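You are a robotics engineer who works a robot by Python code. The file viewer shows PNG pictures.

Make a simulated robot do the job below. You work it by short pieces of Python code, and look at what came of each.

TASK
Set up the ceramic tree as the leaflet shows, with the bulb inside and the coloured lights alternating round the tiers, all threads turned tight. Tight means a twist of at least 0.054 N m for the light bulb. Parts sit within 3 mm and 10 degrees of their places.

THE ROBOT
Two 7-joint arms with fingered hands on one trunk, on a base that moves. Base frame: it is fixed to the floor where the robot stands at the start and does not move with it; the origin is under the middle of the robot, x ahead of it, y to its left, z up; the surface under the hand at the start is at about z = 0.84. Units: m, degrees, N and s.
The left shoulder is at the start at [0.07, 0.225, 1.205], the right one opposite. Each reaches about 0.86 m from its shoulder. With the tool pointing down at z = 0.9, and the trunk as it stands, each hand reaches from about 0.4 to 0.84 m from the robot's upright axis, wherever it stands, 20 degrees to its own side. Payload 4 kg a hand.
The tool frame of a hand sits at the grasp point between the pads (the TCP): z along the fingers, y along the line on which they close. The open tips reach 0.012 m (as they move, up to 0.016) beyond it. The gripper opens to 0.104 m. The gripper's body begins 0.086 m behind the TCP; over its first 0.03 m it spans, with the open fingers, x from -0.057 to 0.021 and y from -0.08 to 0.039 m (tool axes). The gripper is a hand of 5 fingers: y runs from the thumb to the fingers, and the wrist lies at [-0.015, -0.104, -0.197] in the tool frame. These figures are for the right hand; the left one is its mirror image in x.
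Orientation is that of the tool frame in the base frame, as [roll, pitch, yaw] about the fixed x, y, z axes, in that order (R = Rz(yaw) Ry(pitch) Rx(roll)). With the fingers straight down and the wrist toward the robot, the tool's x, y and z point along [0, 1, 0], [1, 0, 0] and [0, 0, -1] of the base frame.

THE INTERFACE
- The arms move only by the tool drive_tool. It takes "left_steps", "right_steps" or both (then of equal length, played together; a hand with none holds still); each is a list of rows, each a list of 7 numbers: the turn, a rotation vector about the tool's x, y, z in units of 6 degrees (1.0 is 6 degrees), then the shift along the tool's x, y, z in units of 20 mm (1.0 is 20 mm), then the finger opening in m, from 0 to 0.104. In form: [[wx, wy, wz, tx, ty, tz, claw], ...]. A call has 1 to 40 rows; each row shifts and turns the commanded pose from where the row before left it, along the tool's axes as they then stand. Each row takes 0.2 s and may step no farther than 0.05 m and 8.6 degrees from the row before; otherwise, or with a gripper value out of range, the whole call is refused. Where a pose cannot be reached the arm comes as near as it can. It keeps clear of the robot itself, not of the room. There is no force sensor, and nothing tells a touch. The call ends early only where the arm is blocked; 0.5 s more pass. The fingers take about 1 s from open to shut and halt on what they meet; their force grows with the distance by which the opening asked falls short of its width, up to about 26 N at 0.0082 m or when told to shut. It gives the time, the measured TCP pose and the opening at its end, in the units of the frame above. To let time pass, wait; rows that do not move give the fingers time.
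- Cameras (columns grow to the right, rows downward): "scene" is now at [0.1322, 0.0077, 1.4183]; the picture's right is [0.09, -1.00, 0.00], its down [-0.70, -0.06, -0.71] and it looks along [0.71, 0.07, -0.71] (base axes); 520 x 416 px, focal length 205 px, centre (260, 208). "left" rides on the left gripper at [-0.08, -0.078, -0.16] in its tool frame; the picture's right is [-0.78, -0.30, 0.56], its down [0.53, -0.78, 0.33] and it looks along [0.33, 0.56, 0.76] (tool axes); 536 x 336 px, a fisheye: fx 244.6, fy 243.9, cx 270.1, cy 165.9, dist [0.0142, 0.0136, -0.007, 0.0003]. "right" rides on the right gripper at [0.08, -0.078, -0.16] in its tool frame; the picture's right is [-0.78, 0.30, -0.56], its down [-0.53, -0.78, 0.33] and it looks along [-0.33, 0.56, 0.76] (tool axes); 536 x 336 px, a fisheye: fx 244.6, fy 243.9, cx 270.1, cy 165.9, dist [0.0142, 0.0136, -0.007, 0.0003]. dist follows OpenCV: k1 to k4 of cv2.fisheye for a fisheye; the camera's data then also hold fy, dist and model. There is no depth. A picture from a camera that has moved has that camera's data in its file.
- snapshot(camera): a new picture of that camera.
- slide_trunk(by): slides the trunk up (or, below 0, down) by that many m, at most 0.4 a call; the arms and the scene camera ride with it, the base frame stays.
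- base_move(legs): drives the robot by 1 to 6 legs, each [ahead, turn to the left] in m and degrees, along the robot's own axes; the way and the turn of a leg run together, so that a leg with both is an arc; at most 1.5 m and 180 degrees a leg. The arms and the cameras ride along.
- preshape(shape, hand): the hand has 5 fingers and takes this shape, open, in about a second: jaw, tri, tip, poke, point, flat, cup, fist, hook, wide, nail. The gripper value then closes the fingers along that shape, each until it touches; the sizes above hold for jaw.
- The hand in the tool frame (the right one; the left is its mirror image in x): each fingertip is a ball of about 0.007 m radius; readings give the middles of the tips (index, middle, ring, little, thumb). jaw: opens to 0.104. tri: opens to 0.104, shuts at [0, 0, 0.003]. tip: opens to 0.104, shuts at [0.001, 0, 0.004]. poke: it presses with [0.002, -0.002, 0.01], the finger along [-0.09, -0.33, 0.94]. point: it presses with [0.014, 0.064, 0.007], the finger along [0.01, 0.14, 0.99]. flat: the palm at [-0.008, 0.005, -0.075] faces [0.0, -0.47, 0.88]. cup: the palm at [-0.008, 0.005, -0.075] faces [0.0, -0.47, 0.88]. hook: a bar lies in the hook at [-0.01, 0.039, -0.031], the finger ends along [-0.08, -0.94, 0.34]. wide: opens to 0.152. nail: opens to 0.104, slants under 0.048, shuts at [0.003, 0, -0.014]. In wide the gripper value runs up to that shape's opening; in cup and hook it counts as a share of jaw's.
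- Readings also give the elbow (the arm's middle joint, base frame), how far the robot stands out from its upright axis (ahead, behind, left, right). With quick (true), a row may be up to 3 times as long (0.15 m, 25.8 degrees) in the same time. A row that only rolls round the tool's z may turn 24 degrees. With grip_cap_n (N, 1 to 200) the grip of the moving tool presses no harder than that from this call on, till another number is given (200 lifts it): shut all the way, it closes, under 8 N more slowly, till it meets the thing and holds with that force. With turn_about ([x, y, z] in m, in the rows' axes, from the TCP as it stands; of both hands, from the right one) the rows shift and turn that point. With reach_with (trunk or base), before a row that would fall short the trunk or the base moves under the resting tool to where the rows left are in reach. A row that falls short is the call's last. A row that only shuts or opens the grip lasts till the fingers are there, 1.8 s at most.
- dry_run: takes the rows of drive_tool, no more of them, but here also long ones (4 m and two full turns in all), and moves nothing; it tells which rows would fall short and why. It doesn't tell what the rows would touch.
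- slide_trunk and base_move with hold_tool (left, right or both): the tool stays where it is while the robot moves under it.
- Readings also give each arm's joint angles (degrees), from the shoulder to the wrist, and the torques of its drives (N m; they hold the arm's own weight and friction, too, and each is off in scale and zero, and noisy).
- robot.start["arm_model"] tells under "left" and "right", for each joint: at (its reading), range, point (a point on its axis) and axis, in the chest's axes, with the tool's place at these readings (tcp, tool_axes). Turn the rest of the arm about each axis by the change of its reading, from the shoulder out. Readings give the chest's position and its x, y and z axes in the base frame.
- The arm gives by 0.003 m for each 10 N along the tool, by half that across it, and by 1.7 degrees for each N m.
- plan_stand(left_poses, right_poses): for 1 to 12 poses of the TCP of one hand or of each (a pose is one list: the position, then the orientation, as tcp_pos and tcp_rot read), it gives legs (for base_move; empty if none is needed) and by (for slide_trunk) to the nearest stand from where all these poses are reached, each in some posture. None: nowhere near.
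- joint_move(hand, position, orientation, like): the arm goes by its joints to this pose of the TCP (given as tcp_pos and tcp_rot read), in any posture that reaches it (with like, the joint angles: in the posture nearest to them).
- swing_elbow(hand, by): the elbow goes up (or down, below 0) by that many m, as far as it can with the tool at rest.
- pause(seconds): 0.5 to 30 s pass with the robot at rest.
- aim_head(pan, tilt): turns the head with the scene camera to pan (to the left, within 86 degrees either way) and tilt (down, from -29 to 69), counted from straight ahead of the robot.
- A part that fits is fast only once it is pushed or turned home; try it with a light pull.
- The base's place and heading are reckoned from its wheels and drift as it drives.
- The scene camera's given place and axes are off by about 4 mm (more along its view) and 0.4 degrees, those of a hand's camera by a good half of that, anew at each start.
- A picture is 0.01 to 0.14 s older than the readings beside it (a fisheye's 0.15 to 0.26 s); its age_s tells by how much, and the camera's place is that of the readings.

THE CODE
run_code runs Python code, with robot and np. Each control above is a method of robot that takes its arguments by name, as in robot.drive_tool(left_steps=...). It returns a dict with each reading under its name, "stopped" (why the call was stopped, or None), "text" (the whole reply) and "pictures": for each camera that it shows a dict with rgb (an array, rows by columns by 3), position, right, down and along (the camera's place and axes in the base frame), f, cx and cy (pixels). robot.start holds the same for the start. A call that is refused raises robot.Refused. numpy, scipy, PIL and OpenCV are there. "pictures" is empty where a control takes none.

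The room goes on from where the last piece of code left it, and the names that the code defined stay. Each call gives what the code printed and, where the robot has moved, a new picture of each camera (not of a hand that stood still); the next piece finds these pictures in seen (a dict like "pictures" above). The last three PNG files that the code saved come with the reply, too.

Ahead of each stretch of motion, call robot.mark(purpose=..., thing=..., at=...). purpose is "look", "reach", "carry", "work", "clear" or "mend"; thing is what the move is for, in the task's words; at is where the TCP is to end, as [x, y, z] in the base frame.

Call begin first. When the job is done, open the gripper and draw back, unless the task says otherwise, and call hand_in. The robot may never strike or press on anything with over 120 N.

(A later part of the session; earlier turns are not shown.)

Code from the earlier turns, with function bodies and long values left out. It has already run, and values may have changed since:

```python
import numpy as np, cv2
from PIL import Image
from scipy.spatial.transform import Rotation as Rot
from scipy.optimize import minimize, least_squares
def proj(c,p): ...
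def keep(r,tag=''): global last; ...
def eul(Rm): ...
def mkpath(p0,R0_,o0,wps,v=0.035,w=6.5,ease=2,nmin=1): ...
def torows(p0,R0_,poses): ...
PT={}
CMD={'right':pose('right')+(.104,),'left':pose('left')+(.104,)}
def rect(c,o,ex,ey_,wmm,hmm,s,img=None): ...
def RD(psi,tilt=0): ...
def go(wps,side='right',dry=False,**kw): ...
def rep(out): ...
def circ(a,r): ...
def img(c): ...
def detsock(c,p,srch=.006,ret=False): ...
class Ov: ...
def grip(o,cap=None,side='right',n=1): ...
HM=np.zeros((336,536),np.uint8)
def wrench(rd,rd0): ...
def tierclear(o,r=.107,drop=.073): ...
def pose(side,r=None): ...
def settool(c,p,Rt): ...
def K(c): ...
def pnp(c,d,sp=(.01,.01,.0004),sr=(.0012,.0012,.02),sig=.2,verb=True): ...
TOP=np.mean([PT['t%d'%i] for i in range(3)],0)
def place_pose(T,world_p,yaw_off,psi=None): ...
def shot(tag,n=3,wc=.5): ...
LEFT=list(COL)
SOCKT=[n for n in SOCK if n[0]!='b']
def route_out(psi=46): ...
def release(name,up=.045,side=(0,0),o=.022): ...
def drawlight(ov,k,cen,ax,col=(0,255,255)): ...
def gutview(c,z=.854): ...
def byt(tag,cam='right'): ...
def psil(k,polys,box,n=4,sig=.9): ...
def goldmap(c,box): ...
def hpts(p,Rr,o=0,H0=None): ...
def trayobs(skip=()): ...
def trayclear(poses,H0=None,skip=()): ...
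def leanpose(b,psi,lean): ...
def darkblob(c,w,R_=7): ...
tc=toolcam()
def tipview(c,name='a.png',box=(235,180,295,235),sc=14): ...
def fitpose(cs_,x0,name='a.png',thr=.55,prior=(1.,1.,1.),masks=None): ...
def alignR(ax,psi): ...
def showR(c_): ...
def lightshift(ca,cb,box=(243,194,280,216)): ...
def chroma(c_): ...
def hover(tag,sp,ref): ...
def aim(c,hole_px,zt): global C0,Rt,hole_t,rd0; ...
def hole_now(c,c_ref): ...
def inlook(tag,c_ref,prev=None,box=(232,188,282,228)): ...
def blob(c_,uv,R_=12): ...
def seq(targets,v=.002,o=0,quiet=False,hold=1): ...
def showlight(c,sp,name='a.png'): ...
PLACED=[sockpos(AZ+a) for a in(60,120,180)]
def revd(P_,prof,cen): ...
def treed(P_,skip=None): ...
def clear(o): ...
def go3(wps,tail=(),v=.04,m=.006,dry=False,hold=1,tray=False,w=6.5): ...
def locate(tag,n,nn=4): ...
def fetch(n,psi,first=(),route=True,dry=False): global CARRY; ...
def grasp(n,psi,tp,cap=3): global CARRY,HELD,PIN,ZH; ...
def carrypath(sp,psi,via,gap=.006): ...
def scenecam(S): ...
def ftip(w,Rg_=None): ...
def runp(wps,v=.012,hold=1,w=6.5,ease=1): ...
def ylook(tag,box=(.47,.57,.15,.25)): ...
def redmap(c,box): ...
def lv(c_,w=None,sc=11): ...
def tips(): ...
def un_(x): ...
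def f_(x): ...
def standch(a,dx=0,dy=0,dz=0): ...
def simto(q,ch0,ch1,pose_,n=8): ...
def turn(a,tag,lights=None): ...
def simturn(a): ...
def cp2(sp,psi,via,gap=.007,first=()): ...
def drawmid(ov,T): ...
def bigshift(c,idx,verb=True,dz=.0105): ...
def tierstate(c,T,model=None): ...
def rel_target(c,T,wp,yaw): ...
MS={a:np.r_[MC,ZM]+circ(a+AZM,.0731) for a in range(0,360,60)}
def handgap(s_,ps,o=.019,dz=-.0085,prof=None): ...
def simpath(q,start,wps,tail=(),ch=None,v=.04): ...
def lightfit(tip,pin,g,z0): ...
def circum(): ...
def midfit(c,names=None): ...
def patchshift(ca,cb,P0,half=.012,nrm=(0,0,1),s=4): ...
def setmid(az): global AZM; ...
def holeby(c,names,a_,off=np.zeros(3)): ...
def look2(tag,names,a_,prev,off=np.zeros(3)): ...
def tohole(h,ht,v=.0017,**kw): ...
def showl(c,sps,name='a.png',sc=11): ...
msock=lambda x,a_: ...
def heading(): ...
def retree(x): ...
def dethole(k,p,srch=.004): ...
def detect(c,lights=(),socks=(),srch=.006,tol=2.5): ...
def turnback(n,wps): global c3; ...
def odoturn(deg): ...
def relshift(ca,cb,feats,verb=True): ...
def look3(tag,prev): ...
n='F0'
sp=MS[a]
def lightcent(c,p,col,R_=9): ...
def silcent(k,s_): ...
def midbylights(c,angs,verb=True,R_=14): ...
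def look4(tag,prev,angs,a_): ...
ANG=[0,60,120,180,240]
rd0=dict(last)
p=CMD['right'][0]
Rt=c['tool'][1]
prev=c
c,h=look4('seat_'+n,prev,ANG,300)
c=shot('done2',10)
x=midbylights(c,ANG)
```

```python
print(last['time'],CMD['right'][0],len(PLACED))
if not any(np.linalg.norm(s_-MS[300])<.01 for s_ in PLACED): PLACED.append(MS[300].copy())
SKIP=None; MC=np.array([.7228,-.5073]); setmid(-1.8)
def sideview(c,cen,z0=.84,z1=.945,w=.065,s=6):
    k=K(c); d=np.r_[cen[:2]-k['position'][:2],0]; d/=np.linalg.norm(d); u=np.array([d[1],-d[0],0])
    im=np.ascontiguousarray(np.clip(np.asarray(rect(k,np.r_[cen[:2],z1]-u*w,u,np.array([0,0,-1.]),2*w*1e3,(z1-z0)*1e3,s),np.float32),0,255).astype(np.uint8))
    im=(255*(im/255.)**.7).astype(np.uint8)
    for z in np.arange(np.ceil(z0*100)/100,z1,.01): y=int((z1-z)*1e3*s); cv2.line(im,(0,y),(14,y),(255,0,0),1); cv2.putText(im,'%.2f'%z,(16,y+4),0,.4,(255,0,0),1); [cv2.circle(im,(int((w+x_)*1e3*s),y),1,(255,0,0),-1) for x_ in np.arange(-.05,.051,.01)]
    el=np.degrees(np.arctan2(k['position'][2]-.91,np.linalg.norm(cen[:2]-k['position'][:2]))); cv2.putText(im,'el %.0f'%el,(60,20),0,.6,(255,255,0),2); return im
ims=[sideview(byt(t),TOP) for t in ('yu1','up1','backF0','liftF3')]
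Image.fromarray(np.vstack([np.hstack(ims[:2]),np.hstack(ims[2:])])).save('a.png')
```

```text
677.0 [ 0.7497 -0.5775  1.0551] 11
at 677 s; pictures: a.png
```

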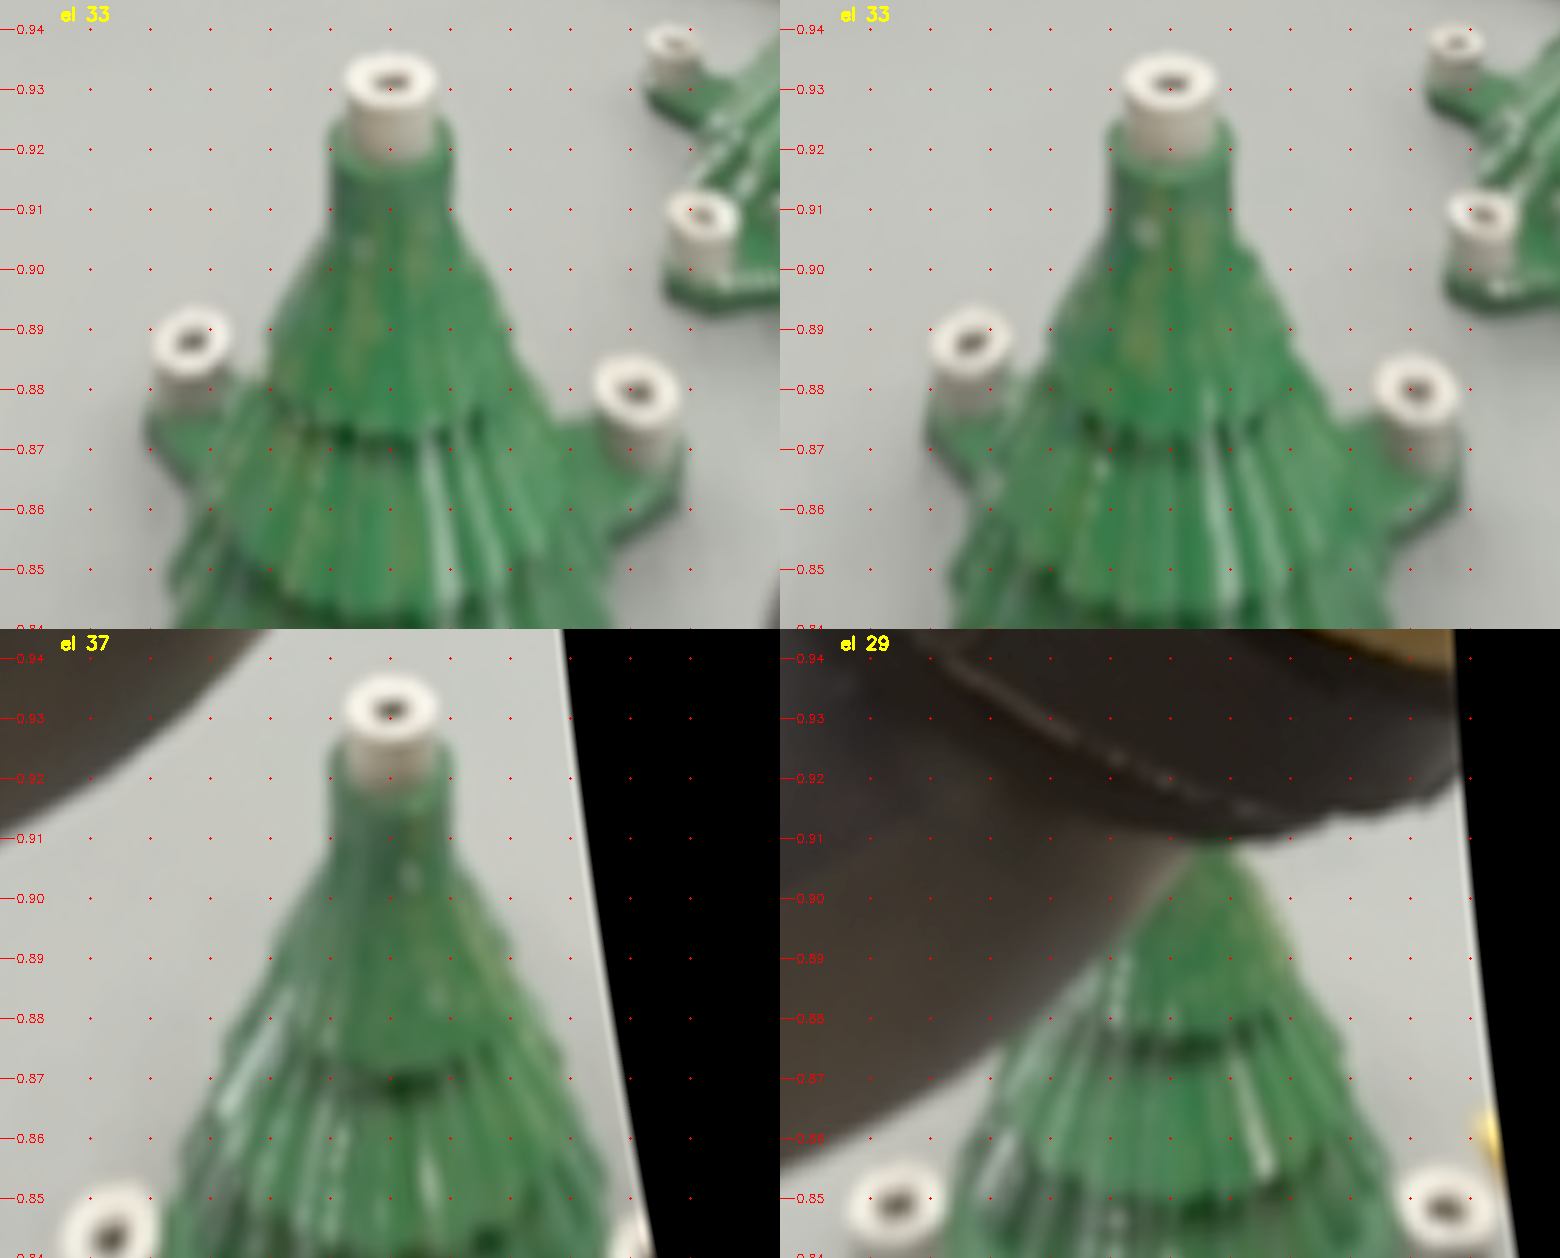

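```python
TA=[90.7,210.7,330.7]; p0,R0_,_=CMD['right']; CARRY=np.zeros((0,4))
for ps in (0,15,30,45,60,75):
    Rg=RD(ps); pg=np.r_[TOP[:2],.920]
    vis=[]
    for a_ in TA:
        uv=proj(tc,Rg.T@(TOP+circ(a_,.048)-pg)).round().astype(int); vis.append((uv.tolist(),bool(HM[min(uv[1],335),uv[0]])))
    o,P_=simpath(last['right_joint angles'],CMD['right'],[([.66,-.56,1.065],RD(20),.025),([.57,-.47,1.02],RD(33),.03)]+route_out()+[([.55,.17,.985],RD((46+ps)/2),.04),(pg+[0,0,.045],Rg,.04),(pg,Rg,.04)])
    print(ps,vis,rep(o[-12:])); trayclear([(pg,Rg,.04)])
    for pe in (ps-60.8,ps+59.2):
        if -40<pe<110:
            o2,P2=simpath(o[-1]['q'],P_[-1],[(pg+[0,0,.04],Rg,0),([.52,.15,1.0],RD((46+ps)/2),0),([.51,-.05,.985],RD(46),0),([.52,-.31,.985],RD(46),0),([.57,-.46,1.07],RD((46+pe)/2),0),([.66,-.50,1.13],RD(pe),0),([MC[0],MC[1],1.13],RD(pe),0),([MC[0],MC[1],1.097],RD(pe),0)]); print('     place',round(pe),len(P2),rep(o2),o2[-1]['q'].round())
```

```text
0 [([193, 193], False), ([241, 265], False), ([267, 193], True)] elb 89 fore 109 wr 87 cam 178 hand 57 tree 200 | err 0 7:49 7:68 -46:-33 66:133 -1:26 -98:-66 57:79 step 11
   nearest thing 34 mm (0, (np.int64(17), np.int64(10))) lowest knuckle 0.9090 cam [0.509 0.319 1.08 ]
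     place 59 29 elb 91 fore 111 wr 99 cam 192 hand 61 tree 52 | err 0 -16:73 7:142 -108:-16 60:142 -55:30 -104:73 56:131 step 23 [ 73. 113. -89.  60. -40.  70. 102.]
15 [([200, 183], False), ([230, 265], False), ([272, 203], True)] elb 85 fore 100 wr 83 cam 179 hand 54 tree 200 | err 0 0:47 12:82 -47:-33 72:136 4:26 -93:-54 55:68 step 13
   nearest thing 32 mm (0, (np.int64(17), np.int64(10))) lowest knuckle 0.9090 cam [0.491 0.296 1.08 ]
     place 74 28 elb 87 fore 100 wr 99 cam 192 hand 59 tree 52 | err 0 -15:76 12:141 -108:-20 48:142 -55:30 -99:86 55:131 step 26 [ 74. 106. -88.  48. -40.  83.  87.]
30 [([209, 176], False), ([217, 262], False), ([275, 214], True)] elb 79 fore 83 wr 76 cam 179 hand 52 tree 200 | err 0 -0:47 16:85 -48:-33 76:136 11:26 -88:-52 51:70 step 13
   nearest thing 33 mm (0, (np.int64(17), np.int64(10))) lowest knuckle 0.9090 cam [0.479 0.269 1.08 ]
     place -31 32 elb 81 fore 83 wr 96 cam 124 hand 65 tree 52 | err 0 -24:47 17:146 -104:-21 77:142 -47:76 -94:11 53:158 step 68 [-17. 138. -69.  98.  76.   2. 106.]
     place 89 28 elb 81 fore 83 wr 96 cam 192 hand 58 tree 52 | err 0 -12:77 17:140 -108:-21 35:142 -54:30 -94:100 53:130 step 24 [ 71.  98. -84.  35. -43.  97.  72.]
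45 [([219, 171], False), ([206, 255], False), ([275, 226], True)] elb 73 fore 64 wr 69 cam 178 hand 50 tree 200 | err 0 -0:47 20:85 -48:-33 78:136 20:26 -83:-52 40:70 step 13
   nearest thing 36 mm (0, (np.int64(17), np.int64(10))) lowest knuckle 0.9090 cam [0.475 0.24  1.08 ]
     place -16 30 elb 74 fore 64 wr 79 cam 120 hand 63 tree 52 | err 0 -11:50 20:145 -105:-23 79:142 -47:30 -88:8 40:170 step 22 [  2. 133. -73.  96. -13.   4. 170.]
     place 104 30 elb 74 fore 64 wr 79 cam 192 hand 54 tree 52 | err 0 -12:78 20:139 -108:-24 14:142 -68:30 -88:114 40:129 step 36 [ 69.  86. -66.  14. -64. 113.  54.]
60 [([230, 171], False), ([197, 244], False), ([273, 237], True)] elb 65 fore 41 wr 51 cam 176 hand 48 tree 200 | err 0 -0:48 23:85 -48:-33 76:136 23:34 -79:-52 23:70 step 13
   nearest thing 41 mm (0, (np.int64(17), np.int64(10))) lowest knuckle 0.9090 cam [0.478 0.211 1.08 ]
     place -1 29 elb 65 fore 41 wr 53 cam 124 hand 61 tree 52 | err 0 -10:54 23:144 -106:-26 77:142 -47:34 -84:16 23:162 step 19 [ 22. 129. -79.  92. -28.  13. 162.]
75 [([241, 173], False), ([191, 232], False), ([268, 247], True)] elb 57 fore 16 wr 28 cam 150 hand 48 tree 200 | err 0 0:50 25:83 -49:-33 73:136 24:48 -76:-54 2:68 step 13
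   nearest thing 47 mm (0, (np.int64(17), np.int64(10))) lowest knuckle 0.9090 cam [0.489 0.183 1.08 ]
     place 14 28 elb 56 fore 18 wr 30 cam 135 hand 61 tree 52 | err 0 -6:58 25:144 -106:-29 74:142 -47:48 -79:29 3:148 step 18 [ 42. 125. -83.  86. -35.  26. 147.]
at 677 s; pictures: none, as the robot has not moved
```

```python
ps=60; Rg=RD(ps); pg=np.r_[TOP[:2],.920]+Rg@np.array([0,-.0005,0])
robot.mark(purpose='reach',thing='top tier',at=[float(x) for x in pg])
r=go3([([.66,-.56,1.065],RD(20),.025),([.57,-.47,1.02],RD(33),.03),([.525,-.31,.965],RD(46),.034),([.518,-.05,.96],RD(46),.038),([.55,.17,.982],RD(54),.038),(pg+[0,0,.055],Rg,.038),(pg+[0,0,.038],Rg,.038)],tray=('x',))
c=shot('pre_top',8); d=detect(c,LEFT,SOCKT); print(list(d)); tp=pnp(c,d,sp=(.005,.005,.0007)); print('apex in tool',(tp[1].T@(PT['apex']-tp[0])*1e3).round(1))
c_=settool(dict(c),*tp); k=K(c_); ov=Ov(c,(150,120,330,300),5,gamma=.8)
for n_ in SOCKT: ov.hc(k,PT[n_],.0072)
ov.hc(k,np.r_[TOP[:2],.9225],.0102); Image.fromarray(ov.im).save('a.png')
```

```text
28 rows every row is in reach | elb 67 fore 48 wr 58 cam 158 hand 49 tree 33 | err 0 -2:61 24:139 -110:-30 66:138 -39:34 -79:36 23:129 step 15
   nearest thing 68 mm (6, (np.int64(17), np.int64(10))) lowest knuckle 0.9470 cam [0.478 0.21  1.118]
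t 683.6  pos [0.5874 0.2367 0.9584] err [ 0.  -0.8  0.4] open 0.0376 q [49.6, 26.2, -51.6, 80.9, 36.3, -65.0, 26.0]
['K1', 'K3', 'K6', 't0', 't1', 'hF0', 'hF1', 'hF2', 'hF3', 'hF4', 'hF5', 'hF6', 'hF7', 'hK0', 'hK2', 'hK4', 'hK5']
pnp n 17 d mm [-1.7  0.8 -1.3] deg [ 0.06 -0.03  0.05] rms px 0.27
apex in tool [-0.8  0.9 25.3]
at 684 s; pictures: scene, right, a.png
```

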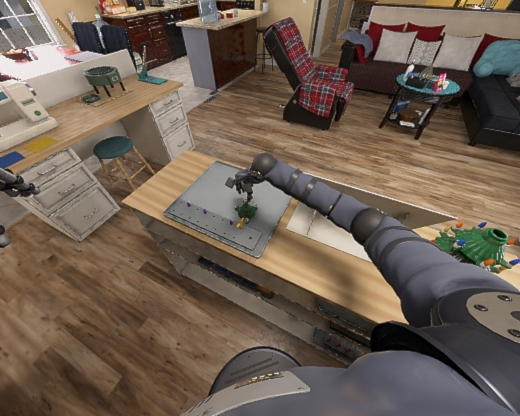

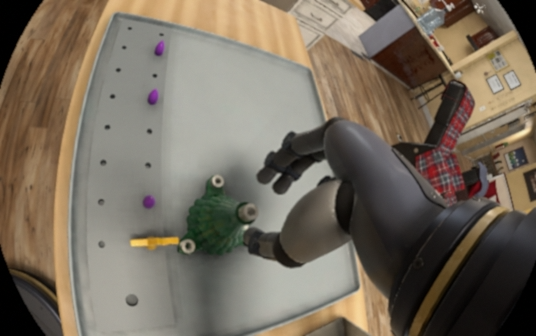

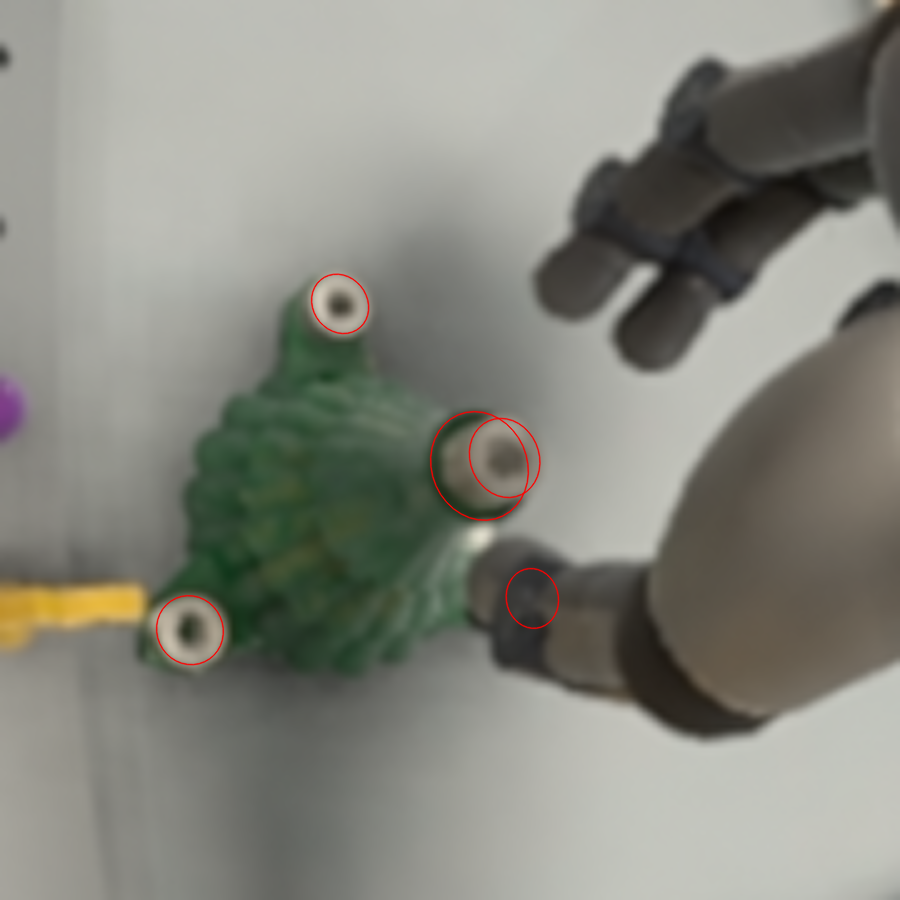

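```python
e=tp[1].T@(PT['apex']-tp[0]); tgt=CMD['right'][0]+tp[1]@(e-[0,.0004,-.0115])
go3([(tgt,Rg,.037)],v=.012); c=shot('top_open',8); d=detect(c,LEFT,['t0','t1']); tp=pnp(c,d,sp=(.005,.005,.0007)); print('apex in tool',(tp[1].T@(PT['apex']-tp[0])*1e3).round(1),(np.array(last['right_fingertips'])[[0,1,4]]*1e3).round(1).tolist())
c_=settool(dict(c),*tp); k=K(c_); ov=Ov(c,(180,150,310,270),7,gamma=.7)
for n_ in SOCKT: ov.hc(k,PT[n_],.0072)
ov.hc(k,np.r_[TOP[:2],.9225],.0102); ov.hc(k,np.r_[TOP[:2],.906],.0102); Image.fromarray(ov.im).save('a.png')
```

```text
7 rows every row is in reach | elb 60 fore 39 wr 50 cam 175 hand 108 tree 200 | err 0 47:50 25:26 -53:-52 76:80 34:36 -64:-60 25:26 step 1
t 685.1  pos [0.5878 0.2374 0.9228] err [-0.5 -0.1  1.7] open 0.0376 q [47.2, 24.9, -52.3, 76.9, 34.6, -60.3, 25.1]
pnp n 16 d mm [-0.5 -0.  -0.4] deg [ 0.06 -0.05  0.03] rms px 0.28
apex in tool [ 0.5 -0.2 -9.3] [[8.7, 25.6, 3.3], [-9.2, 26.2, 3.7], [0.0, -27.3, 2.8]]
at 685 s; pictures: scene, right, a.png
```

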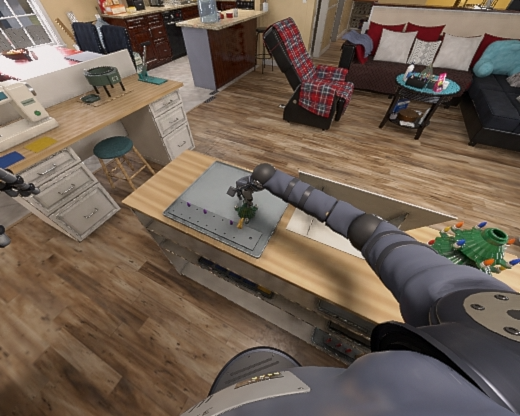

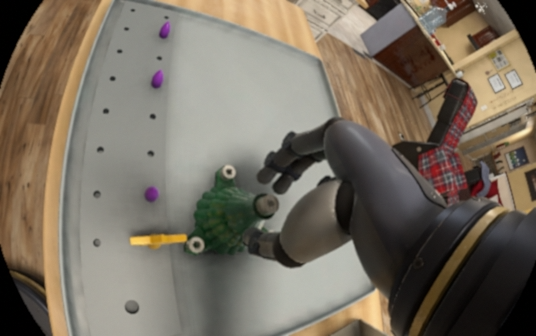

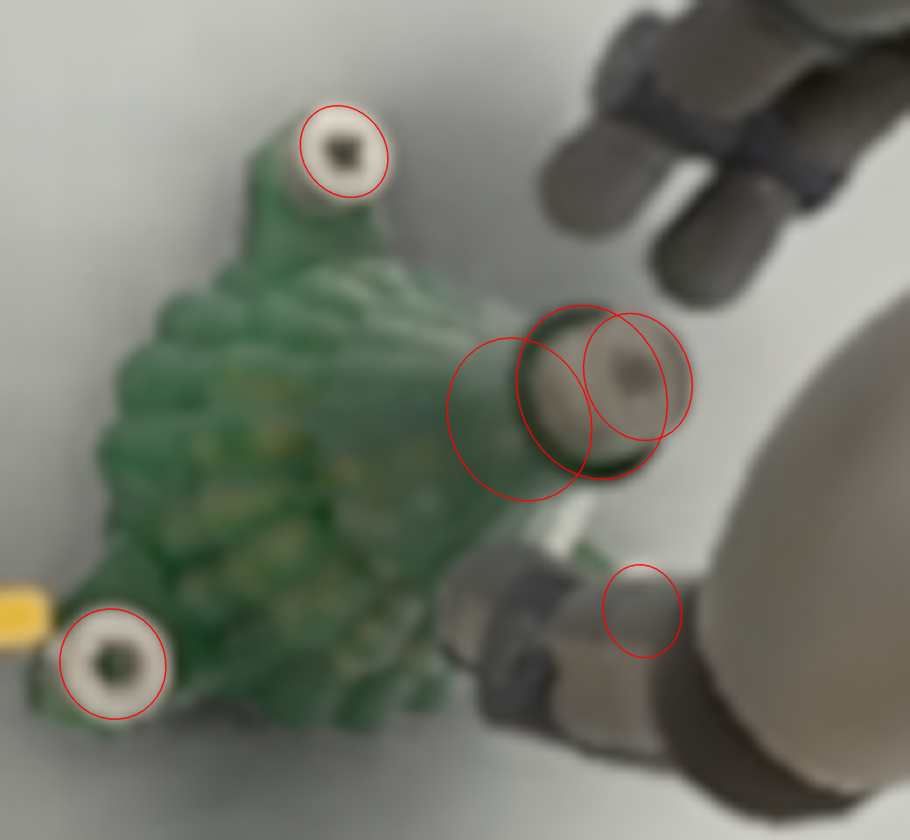

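```python
p=CMD['right'][0]; seq([p+[0,0,-.0037]],v=.002,o=.031,hold=0); grip(0,cap=14)
c=shot('top_closed',8); d=detect(c,LEFT,[]); tp=pnp(c,d,sp=(.005,.005,.0007)); settool(c,*tp)
TPM={'t0':PT['t0']-TOP,'t1':PT['t1']-TOP,'apex':PT['apex']-TOP}
def fitinhand(c,T0_,apx=None,sp_=(.0015,.0015,.0015),sr=(.03,.03,.05)):
    """top tier in the tool frame from its two visible sockets and the apex hole (pixel given or found)"""
    k=K(c); pt,Rt=c['tool']; obs={}
    for n_ in ('t0','t1'):
        q=detsock(k,pt+Rt@(T0_[0]+T0_[1]@TPM[n_]),.007)
        if q is not None: obs[n_]=(q,.15)
    uv=proj(tc,T0_[0]+T0_[1]@TPM['apex']) if apx is None else np.array(apx); x0,y0=int(uv[0])-5,int(uv[1])-5
    w=cv2.GaussianBlur(cv2.resize(img(c)[y0:y0+11,x0:x0+11].astype(np.float32).mean(2),None,fx=8,fy=8,interpolation=cv2.INTER_CUBIC),(0,0),8)[16:-16,16:-16]; iy,ix=np.unravel_index(w.argmin(),w.shape); obs['apex']=(np.array([x0+(ix+16.5)/8-.5,y0+(iy+16.5)/8-.5]),.4)
    pv=np.array([0,0,.004])
    def ap(x): Rx=Rot.from_rotvec(x[3:]).as_matrix(); return Rx@(T0_[0]-pv)+pv+x[:3],Rx@T0_[1]
    f=lambda x:np.r_[np.concatenate([(proj(tc,ap(x)[0]+ap(x)[1]@TPM[n_])-q)/s_ for n_,(q,s_) in obs.items()]),x/np.r_[sp_,sr]]
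    s=least_squares(f,np.zeros(6),x_scale=.001); T=ap(s.x); print('top in hand',list(obs),'shift',(s.x[:3]*1e3).round(1),'rot',np.degrees(s.x[3:]).round(2),'res',s.fun[:-6].round(1),'origin',(T[0]*1e3).round(1),'axis',T[1][:,2].round(3)); return T
def drawtop(ov,T):
    for p_,r_ in [(TPM['t0'],.0072),(TPM['t1'],.0072),(TPM['apex'],.0072),(TPM['apex'],.003),(TPM['apex']-[0,0,.009],.0102)]: ov.line(tc,np.array([T[0]+T[1]@(p_+circ(a_,r_)) for a_ in range(0,361,15)]),(255,0,0))
TT=fitinhand(c,(tp[1].T@(TOP-tp[0]),tp[1].T))
robot.mark(purpose='carry',thing='top tier',at=[float(MC[0]),float(MC[1]),1.097])
p=CMD['right'][0]; go([(p+[.003,.002,.012],Rg,0),(p+[.008,.004,.055],Rg,0)],v=.012); c2=shot('top_lift',8); TT=fitinhand(c2,TT); print((np.array(last['right_fingertips'])[[0,1,4]]*1e3).round(1).tolist())
ims=[]
for c_ in (c,c2): ov=Ov(c_,(180,150,310,270),6,gamma=.7); drawtop(ov,TT); ims.append(ov.im)
Image.fromarray(np.hstack(ims)).save('a.png')
```

```text
t 686.0  pos [0.5881 0.2375 0.9191] err [-0.2 -0.   1.7]
t 687.5 open 0.0155 tips [[8.4, 14.2, 4.6], [-8.8, 12.8, 3.7], [-0.6, -15.8, 2.7]] 
pnp n 14 d mm [-0.1  0.1 -1.9] deg [ 0.02 -0.04  0.  ] rms px 0.28
top in hand ['t0', 't1', 'apex'] shift [ 0.  -1.4  0.8] rot [-0.17 -0.37 -0.2 ] res [-0.  -0.  -0.  -0.   0.1 -0.1] origin [ 0.6 -1.1 52.5] axis [ 0.008 -0.004 -1.   ]
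t 689.2 stopped None pos [0.5964 0.2406 0.9728] err mm [ 0.1 -0.9  0.4] deg [-0.   0.1  0.1] open 0.0154 q [51.9, 26.1, -51.6, 79.4, 38.1, -65.8, 24.9]
top in hand ['t0', 't1', 'apex'] shift [-0.4  0.6  0.6] rot [1.45 1.62 2.26] res [ 0.2 -0.2 -0.1  0.2 -0.3 -0.1] origin [ 1.6 -1.6 53. ] axis [-0.02   0.021 -1.   ]
[[8.6, 13.8, 4.3], [-9.3, 11.5, 3.5], [0.6, -15.9, 2.5]]
at 689 s; pictures: scene, right, a.png
```

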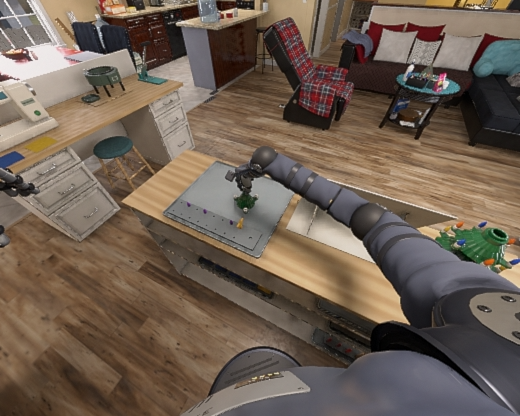

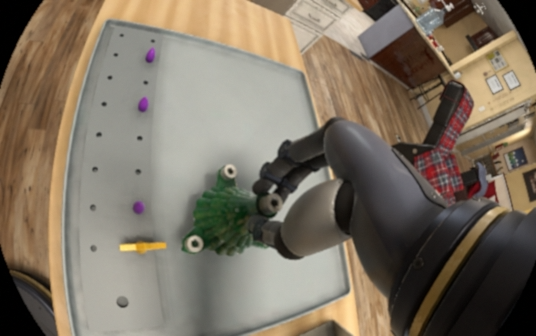

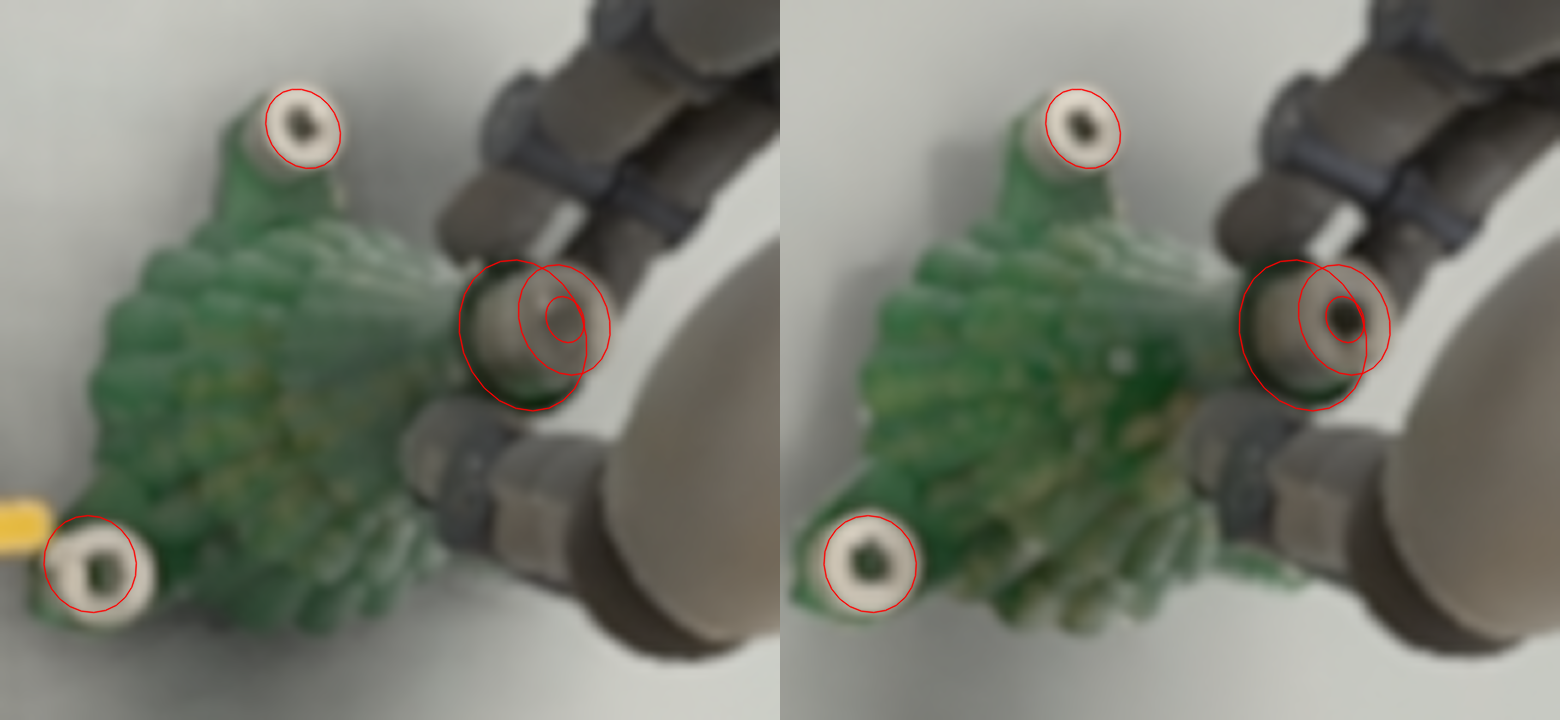

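```python
YAWT=29.0-90.7; pa,Ra=place_pose(TT,[MC[0],MC[1],1.064],YAWT); print(pa,eul(Ra))
CARRY=np.array([np.r_[TT[0]+TT[1]@(circ(a_,r_)+[0,0,-.013]),.006] for a_ in range(0,360,20) for r_ in(.015,.033,.052)]); SKIP=None
back=[([.565,.195,1.003],RD(56),0),([.522,.09,1.0],RD(51),0),([.51,-.05,.985],RD(47),0),([.52,-.31,.985],RD(46),0),([.562,-.445,1.06],RD(30),0),([.645,-.50,1.128],RD(10),0),(pa+[0,0,.012],Ra,0)]
o=go3(back,tail=[((pa,Ra,0),.006)],dry=True,v=.034); print('tier',[round(1e3*tierclear(x,.057,.072)) for x in o]); print([round(1e3*clear(x)['tree']) for x in o][-16:]); print([x['q'].round().tolist() for x in o][12::3])
```

```text
[ 0.7233 -0.5079  1.1171] [178.7988   1.1742  90.4761]
34 rows every row is in reach | elb 49 fore 50 wr 61 cam 139 hand 54 tree 10 | err 0 4:53 27:144 -106:-39 82:142 -37:37 -80:19 26:153 step 12
tier [155, 144, 131, 124, 122, 106, 86, 70, 61, 60, 68, 83, 104, 102, 81, 66, 58, 59, 70, 86, 104, 99, 92, 85, 81, 82, 87, 92, 97, 99, 99, 98, 98, 98]
[105, 82, 65, 57, 46, 28, 28, 30, 21, 22, 22, 23, 19, 14, 10, 10]
[[4.0, 104.0, -46.0, 142.0, 14.0, -39.0, 87.0], [21.0, 119.0, -79.0, 139.0, -19.0, -20.0, 112.0], [48.0, 130.0, -104.0, 130.0, -37.0, -1.0, 119.0], [53.0, 141.0, -102.0, 121.0, -34.0, 14.0, 122.0], [45.0, 144.0, -92.0, 111.0, -27.0, 19.0, 132.0], [27.0, 136.0, -81.0, 98.0, -21.0, 15.0, 148.0], [20.0, 132.0, -77.0, 93.0, -19.0, 14.0, 153.0], [20.0, 132.0, -78.0, 93.0, -19.0, 13.0, 152.0]]
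at 689 s; pictures: scene
```

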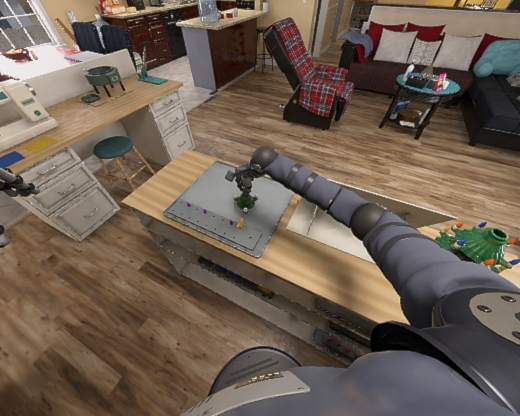

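```python
back[2]=([.517,-.05,.982],RD(47),0); back[3]=([.528,-.31,.982],RD(46),0); back[4]=([.568,-.445,1.06],RD(32),0)
r=go3(back,tail=[((pa,Ra,0),.006)],v=.034); TH=shot('top_above',10); TT=fitinhand(TH,TT); print((np.array(last['right_fingertips'])[[0,1,4]]*1e3).round(1).tolist())
k=K(TH); ov=Ov(TH,(110,120,330,330),5,gamma=.8); drawtop(ov,TT)
for a_ in MS: drawlight(ov,k,MS[a_]+[0,0,.0095],np.array([0,0,1.]))
Image.fromarray(ov.im).save('a.png')
```

```text
34 rows every row is in reach | elb 49 fore 50 wr 61 cam 139 hand 54 tree 10 | err 0 4:53 27:143 -105:-39 82:140 -35:37 -80:20 26:151 step 12
t 696.4  pos [ 0.7249 -0.5075  1.1161] err [ 1.5  0.3 -1. ] open 0.013 q [16.4, 131.9, -77.4, 92.5, -4.7, 12.4, 140.3]
top in hand ['t0', 't1', 'apex'] shift [ 0.9  0.1 -0.2] rot [ 0.31 -2.64  0.79] res [-0.2  0.1  0.1 -0.2  0.3  0.3] origin [ 0.3 -1.8 52.8] axis [ 0.025  0.026 -0.999]
[[7.9, 13.5, 4.1], [-8.5, 12.6, 3.9], [0.3, -15.9, 3.3]]
at 696 s; pictures: scene, right, a.png
```

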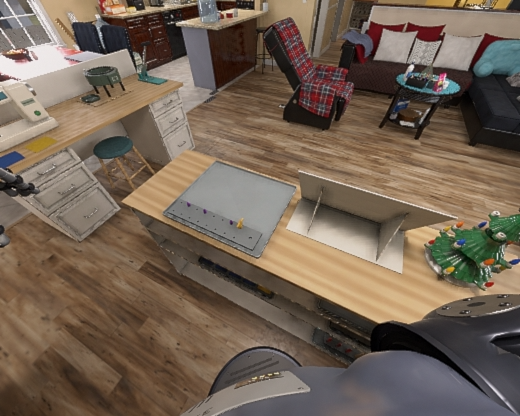

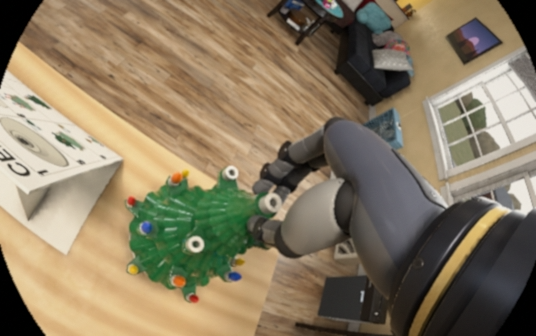

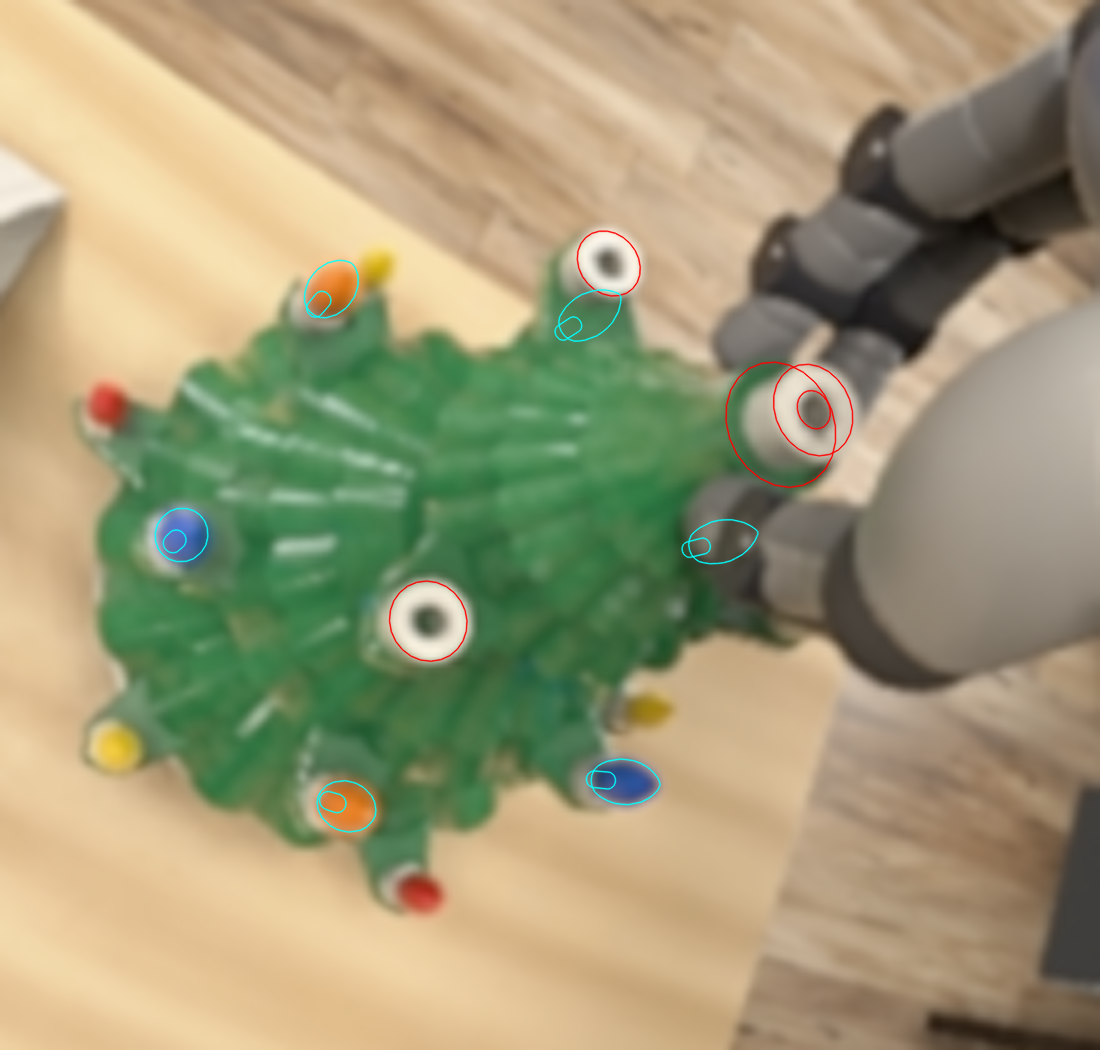

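```python
ANG2=[60,120,180,240]
def topstate(c,T,ang=None):
    T=fitinhand(c,T,sp_=(.0008,.0008,.0005)); x=midbylights(c,ang or ANG2,R_=9,verb=False); p=c['tool'][0]+c['tool'][1]@T[0]; Rp=c['tool'][1]@T[1]; bot=p+Rp@[0,0,-.018]
    print('   mid',x[:3].round(4),np.degrees(x[3:]).round(1),'| top',p.round(4),'bottom rel',((bot[:2]-x[:2])*1e3).round(1),'rot',eul(Rp).round(1),'F',wrench(last,rd0)[0]); return T,p,x
rd0=dict(last); c=TH; TT,p,x=topstate(c,TT)
p1,R1_=rel_target(c,TT,[*x[:2],1.059],YAWT); p2,_=rel_target(c,TT,[*x[:2],1.055],YAWT)
P1=mkpath(*CMD['right'],[(p1,R1_,0)],.003,1.5,ease=0); P1+=mkpath(p1,R1_,0,[(p2,R1_,0)],.003,ease=0); P1+=P1[-1:]
r=keep(robot.drive_tool(right_steps=torows(*CMD['right'][:2],P1))); CMD['right']=P1[-1]; print(r['time'],r['stopped'])
c=shot('top_low',10); TT,p,x=topstate(c,TT)
ov=Ov(c,(110,120,330,330),5,gamma=.8); drawtop(ov,TT); Image.fromarray(ov.im).save('a.png')
```

```text
top in hand ['t0', 't1', 'apex'] shift [ 0.1 -0.  -0.1] rot [-0.01 -0.12 -0.01] res [-0.1  0.1  0.1 -0.1  0.   0.1] origin [ 0.3 -1.8 52.8] axis [ 0.027  0.026 -0.999]
   mid [ 0.7229 -0.508   0.974 ] [ 0.1 -0.1 -0.3] | top [ 0.7239 -0.5089  1.0639] bottom rel [ 0.9 -1.7] rot [ -1.5  -2.3 -62.5] F [0. 0. 0.]
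698.2 None
top in hand ['t0', 't1', 'apex'] shift [ 0.1 -0.2 -0.5] rot [ 0.18  0.26 -1.2 ] res [-0.4  0.5  0.4 -0.7 -0.3  0.6] origin [ 0.5 -2.1 52.3] axis [ 0.023  0.029 -0.999]
   mid [ 0.7222 -0.507   0.9738] [ 0.1 -0.1 -0.4] | top [ 0.7217 -0.5075  1.0558] bottom rel [-0.6 -0.3] rot [  0.    0.5 -60.4] F [ 1.2  0.9 -0.6]
at 698 s; pictures: scene, right, a.png
```

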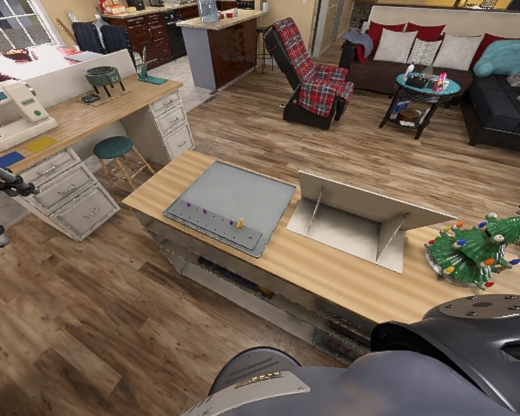

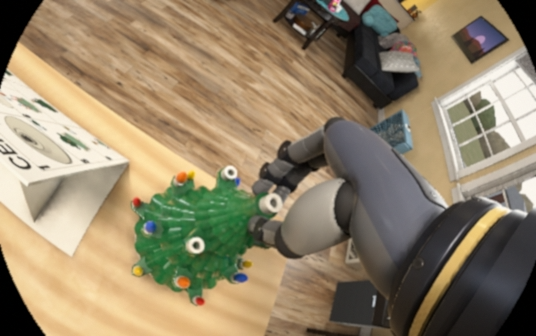

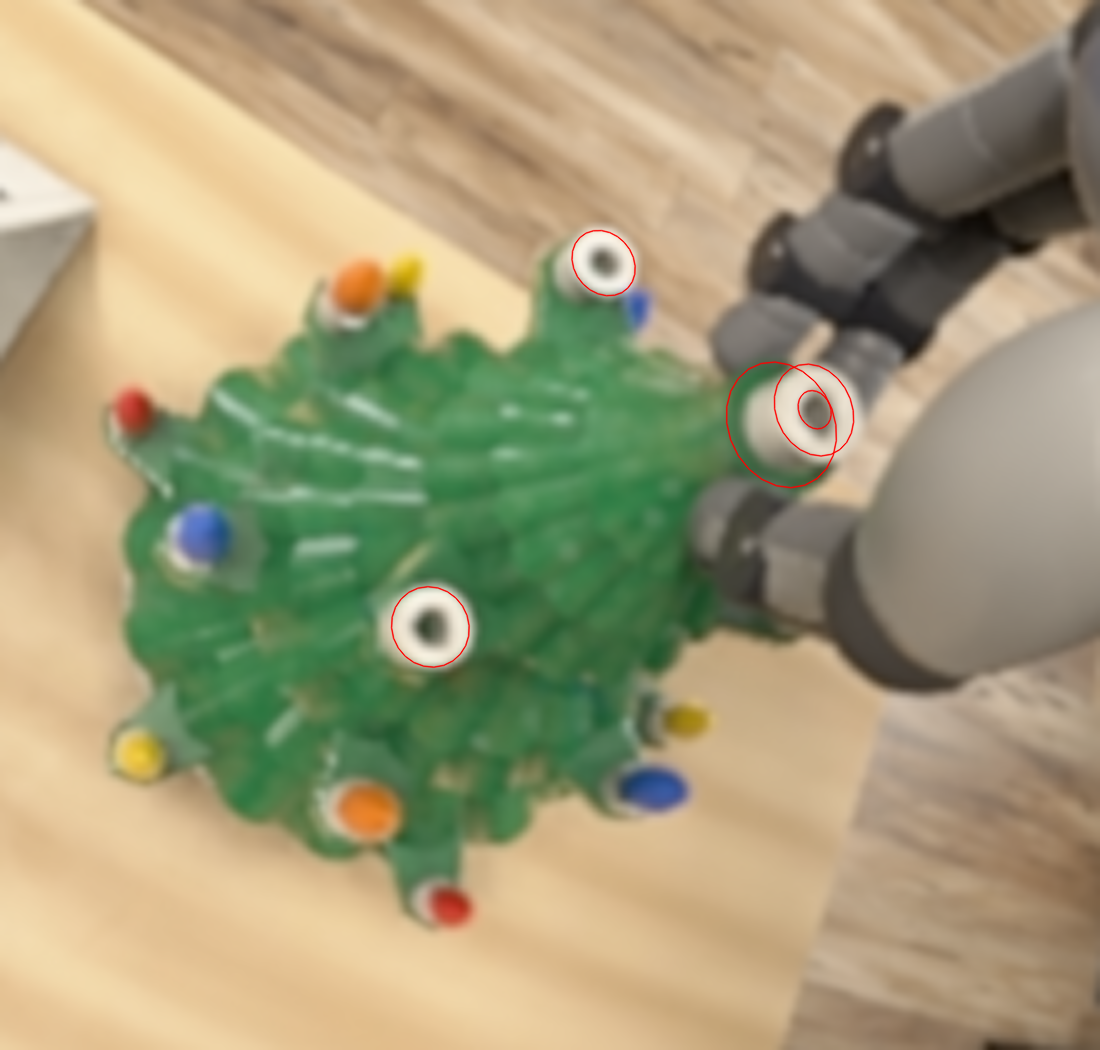

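```python
rd0=dict(last); p1,R1_=rel_target(c,TT,[*x[:2],1.0465],YAWT+.4)
P1=mkpath(*CMD['right'],[(p1,R1_,0)],.002,1.,ease=0); P1+=P1[-1:]
r=keep(robot.drive_tool(right_steps=torows(*CMD['right'][:2],P1))); CMD['right']=P1[-1]; print(r['time'],r['stopped'],(pose('right')[0]-p1)*1e3)
c=shot('top_down',10); TT,p,x=topstate(c,TT)
ov=Ov(c,(110,120,330,330),5,gamma=.8); drawtop(ov,TT); Image.fromarray(ov.im).save('a.png')
```

```text
699.9 None [ 1.8072 -0.2337 -0.4468]
top in hand ['t0', 't1', 'apex'] shift [ 0.2 -0.  -0.1] rot [-0.01  0.19  1.31] res [-0.2  0.1  0.2 -0.2 -0.1  0.3] origin [ 0.9 -2.2 52.2] axis [ 0.019  0.029 -0.999]
   mid [ 0.7237 -0.5076  0.9734] [ 0.2 -0.1 -0.3] | top [ 0.7227 -0.507   1.0462] bottom rel [-1.   0.7] rot [  0.    0.1 -62.7] F [ 0.  -0.3 -1. ]
at 700 s; pictures: scene, right, a.png
```

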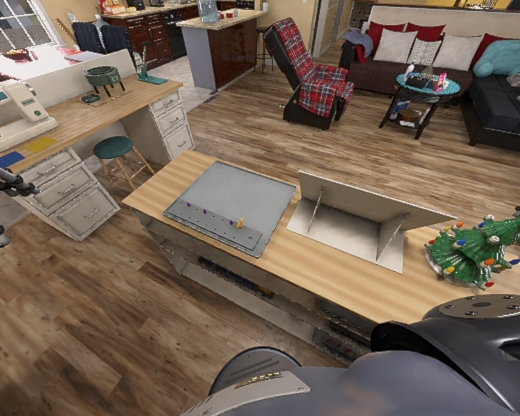

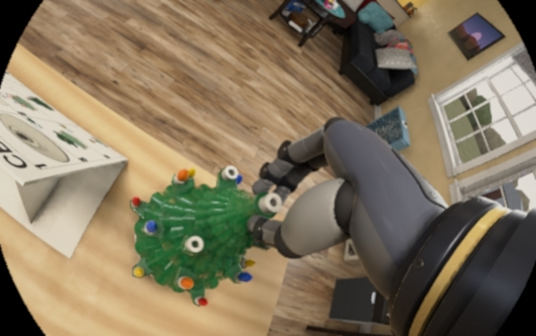

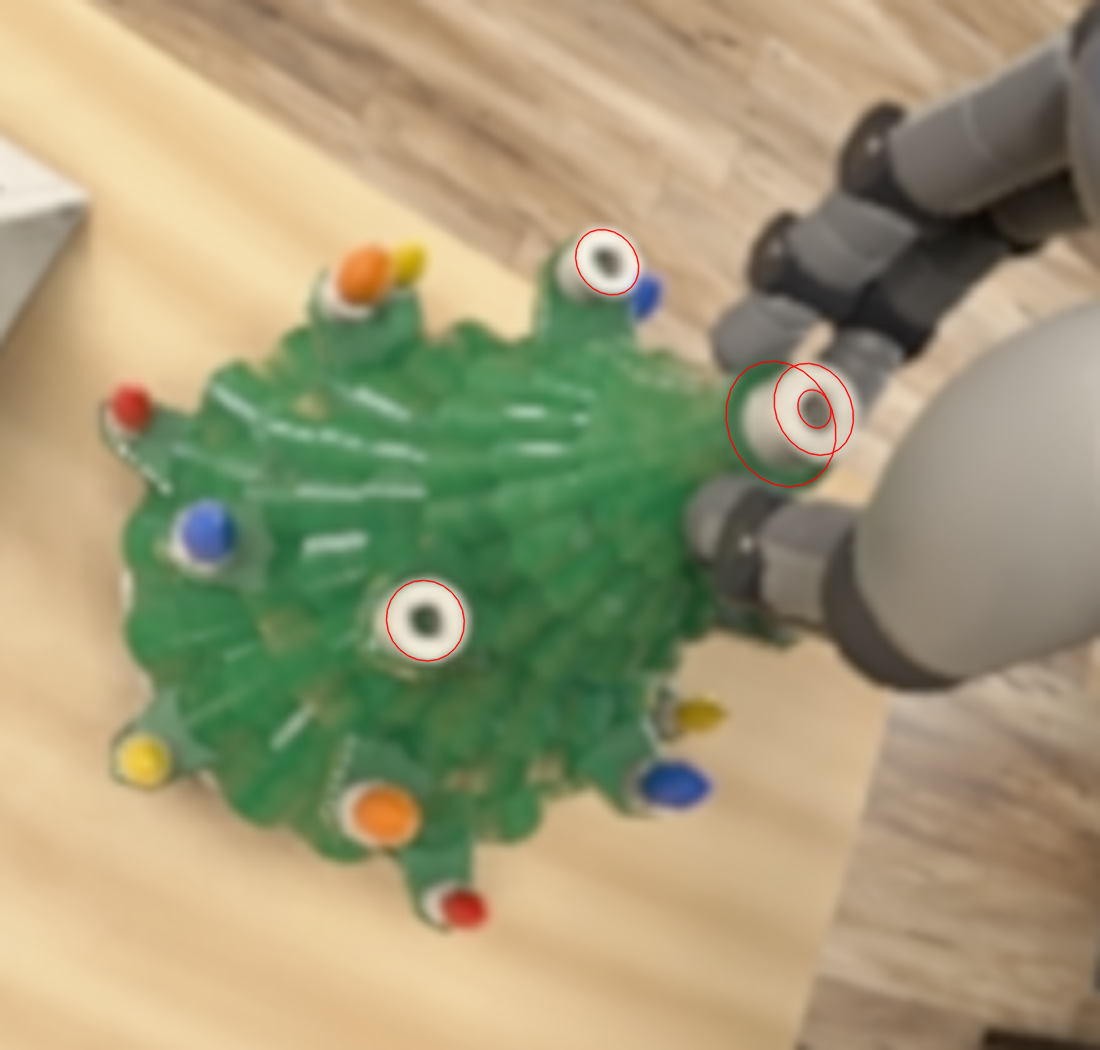

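```python
p1,R1_=rel_target(c,TT,[p[0]+.0004,p[1]-.0003,1.0398],YAWT+.2); robot.mark(purpose='work',thing='top tier',at=[float(v_) for v_ in p1])
P1=mkpath(*CMD['right'],[(p1,R1_,0)],.0018,1.,ease=0); P1+=P1[-1:]
r=keep(robot.drive_tool(right_steps=torows(*CMD['right'][:2],P1))); CMD['right']=P1[-1]; print(r['time'],r['stopped'],(pose('right')[0]-p1)*1e3)
c=shot('top_seat',10); TT,p,x=topstate(c,TT)
```

```text
701.0 None [ 1.3114 -0.8777  1.1418]
top in hand ['t0', 't1', 'apex'] shift [ 0.2  0.1 -0.2] rot [ 0.36 -0.62  0.15] res [-0.2  0.1  0.2 -0.2 -0.   0.4] origin [ 0.7 -2.3 52. ] axis [ 0.03   0.035 -0.999]
   mid [ 0.7238 -0.5081  0.9734] [ 0.1 -0.1 -0.3] | top [ 0.7232 -0.5081  1.041 ] bottom rel [-0.6 -0.4] rot [ -0.5  -0.8 -61.8] F [-1.2  0.4 -3.1]
at 701 s; pictures: scene, right
```

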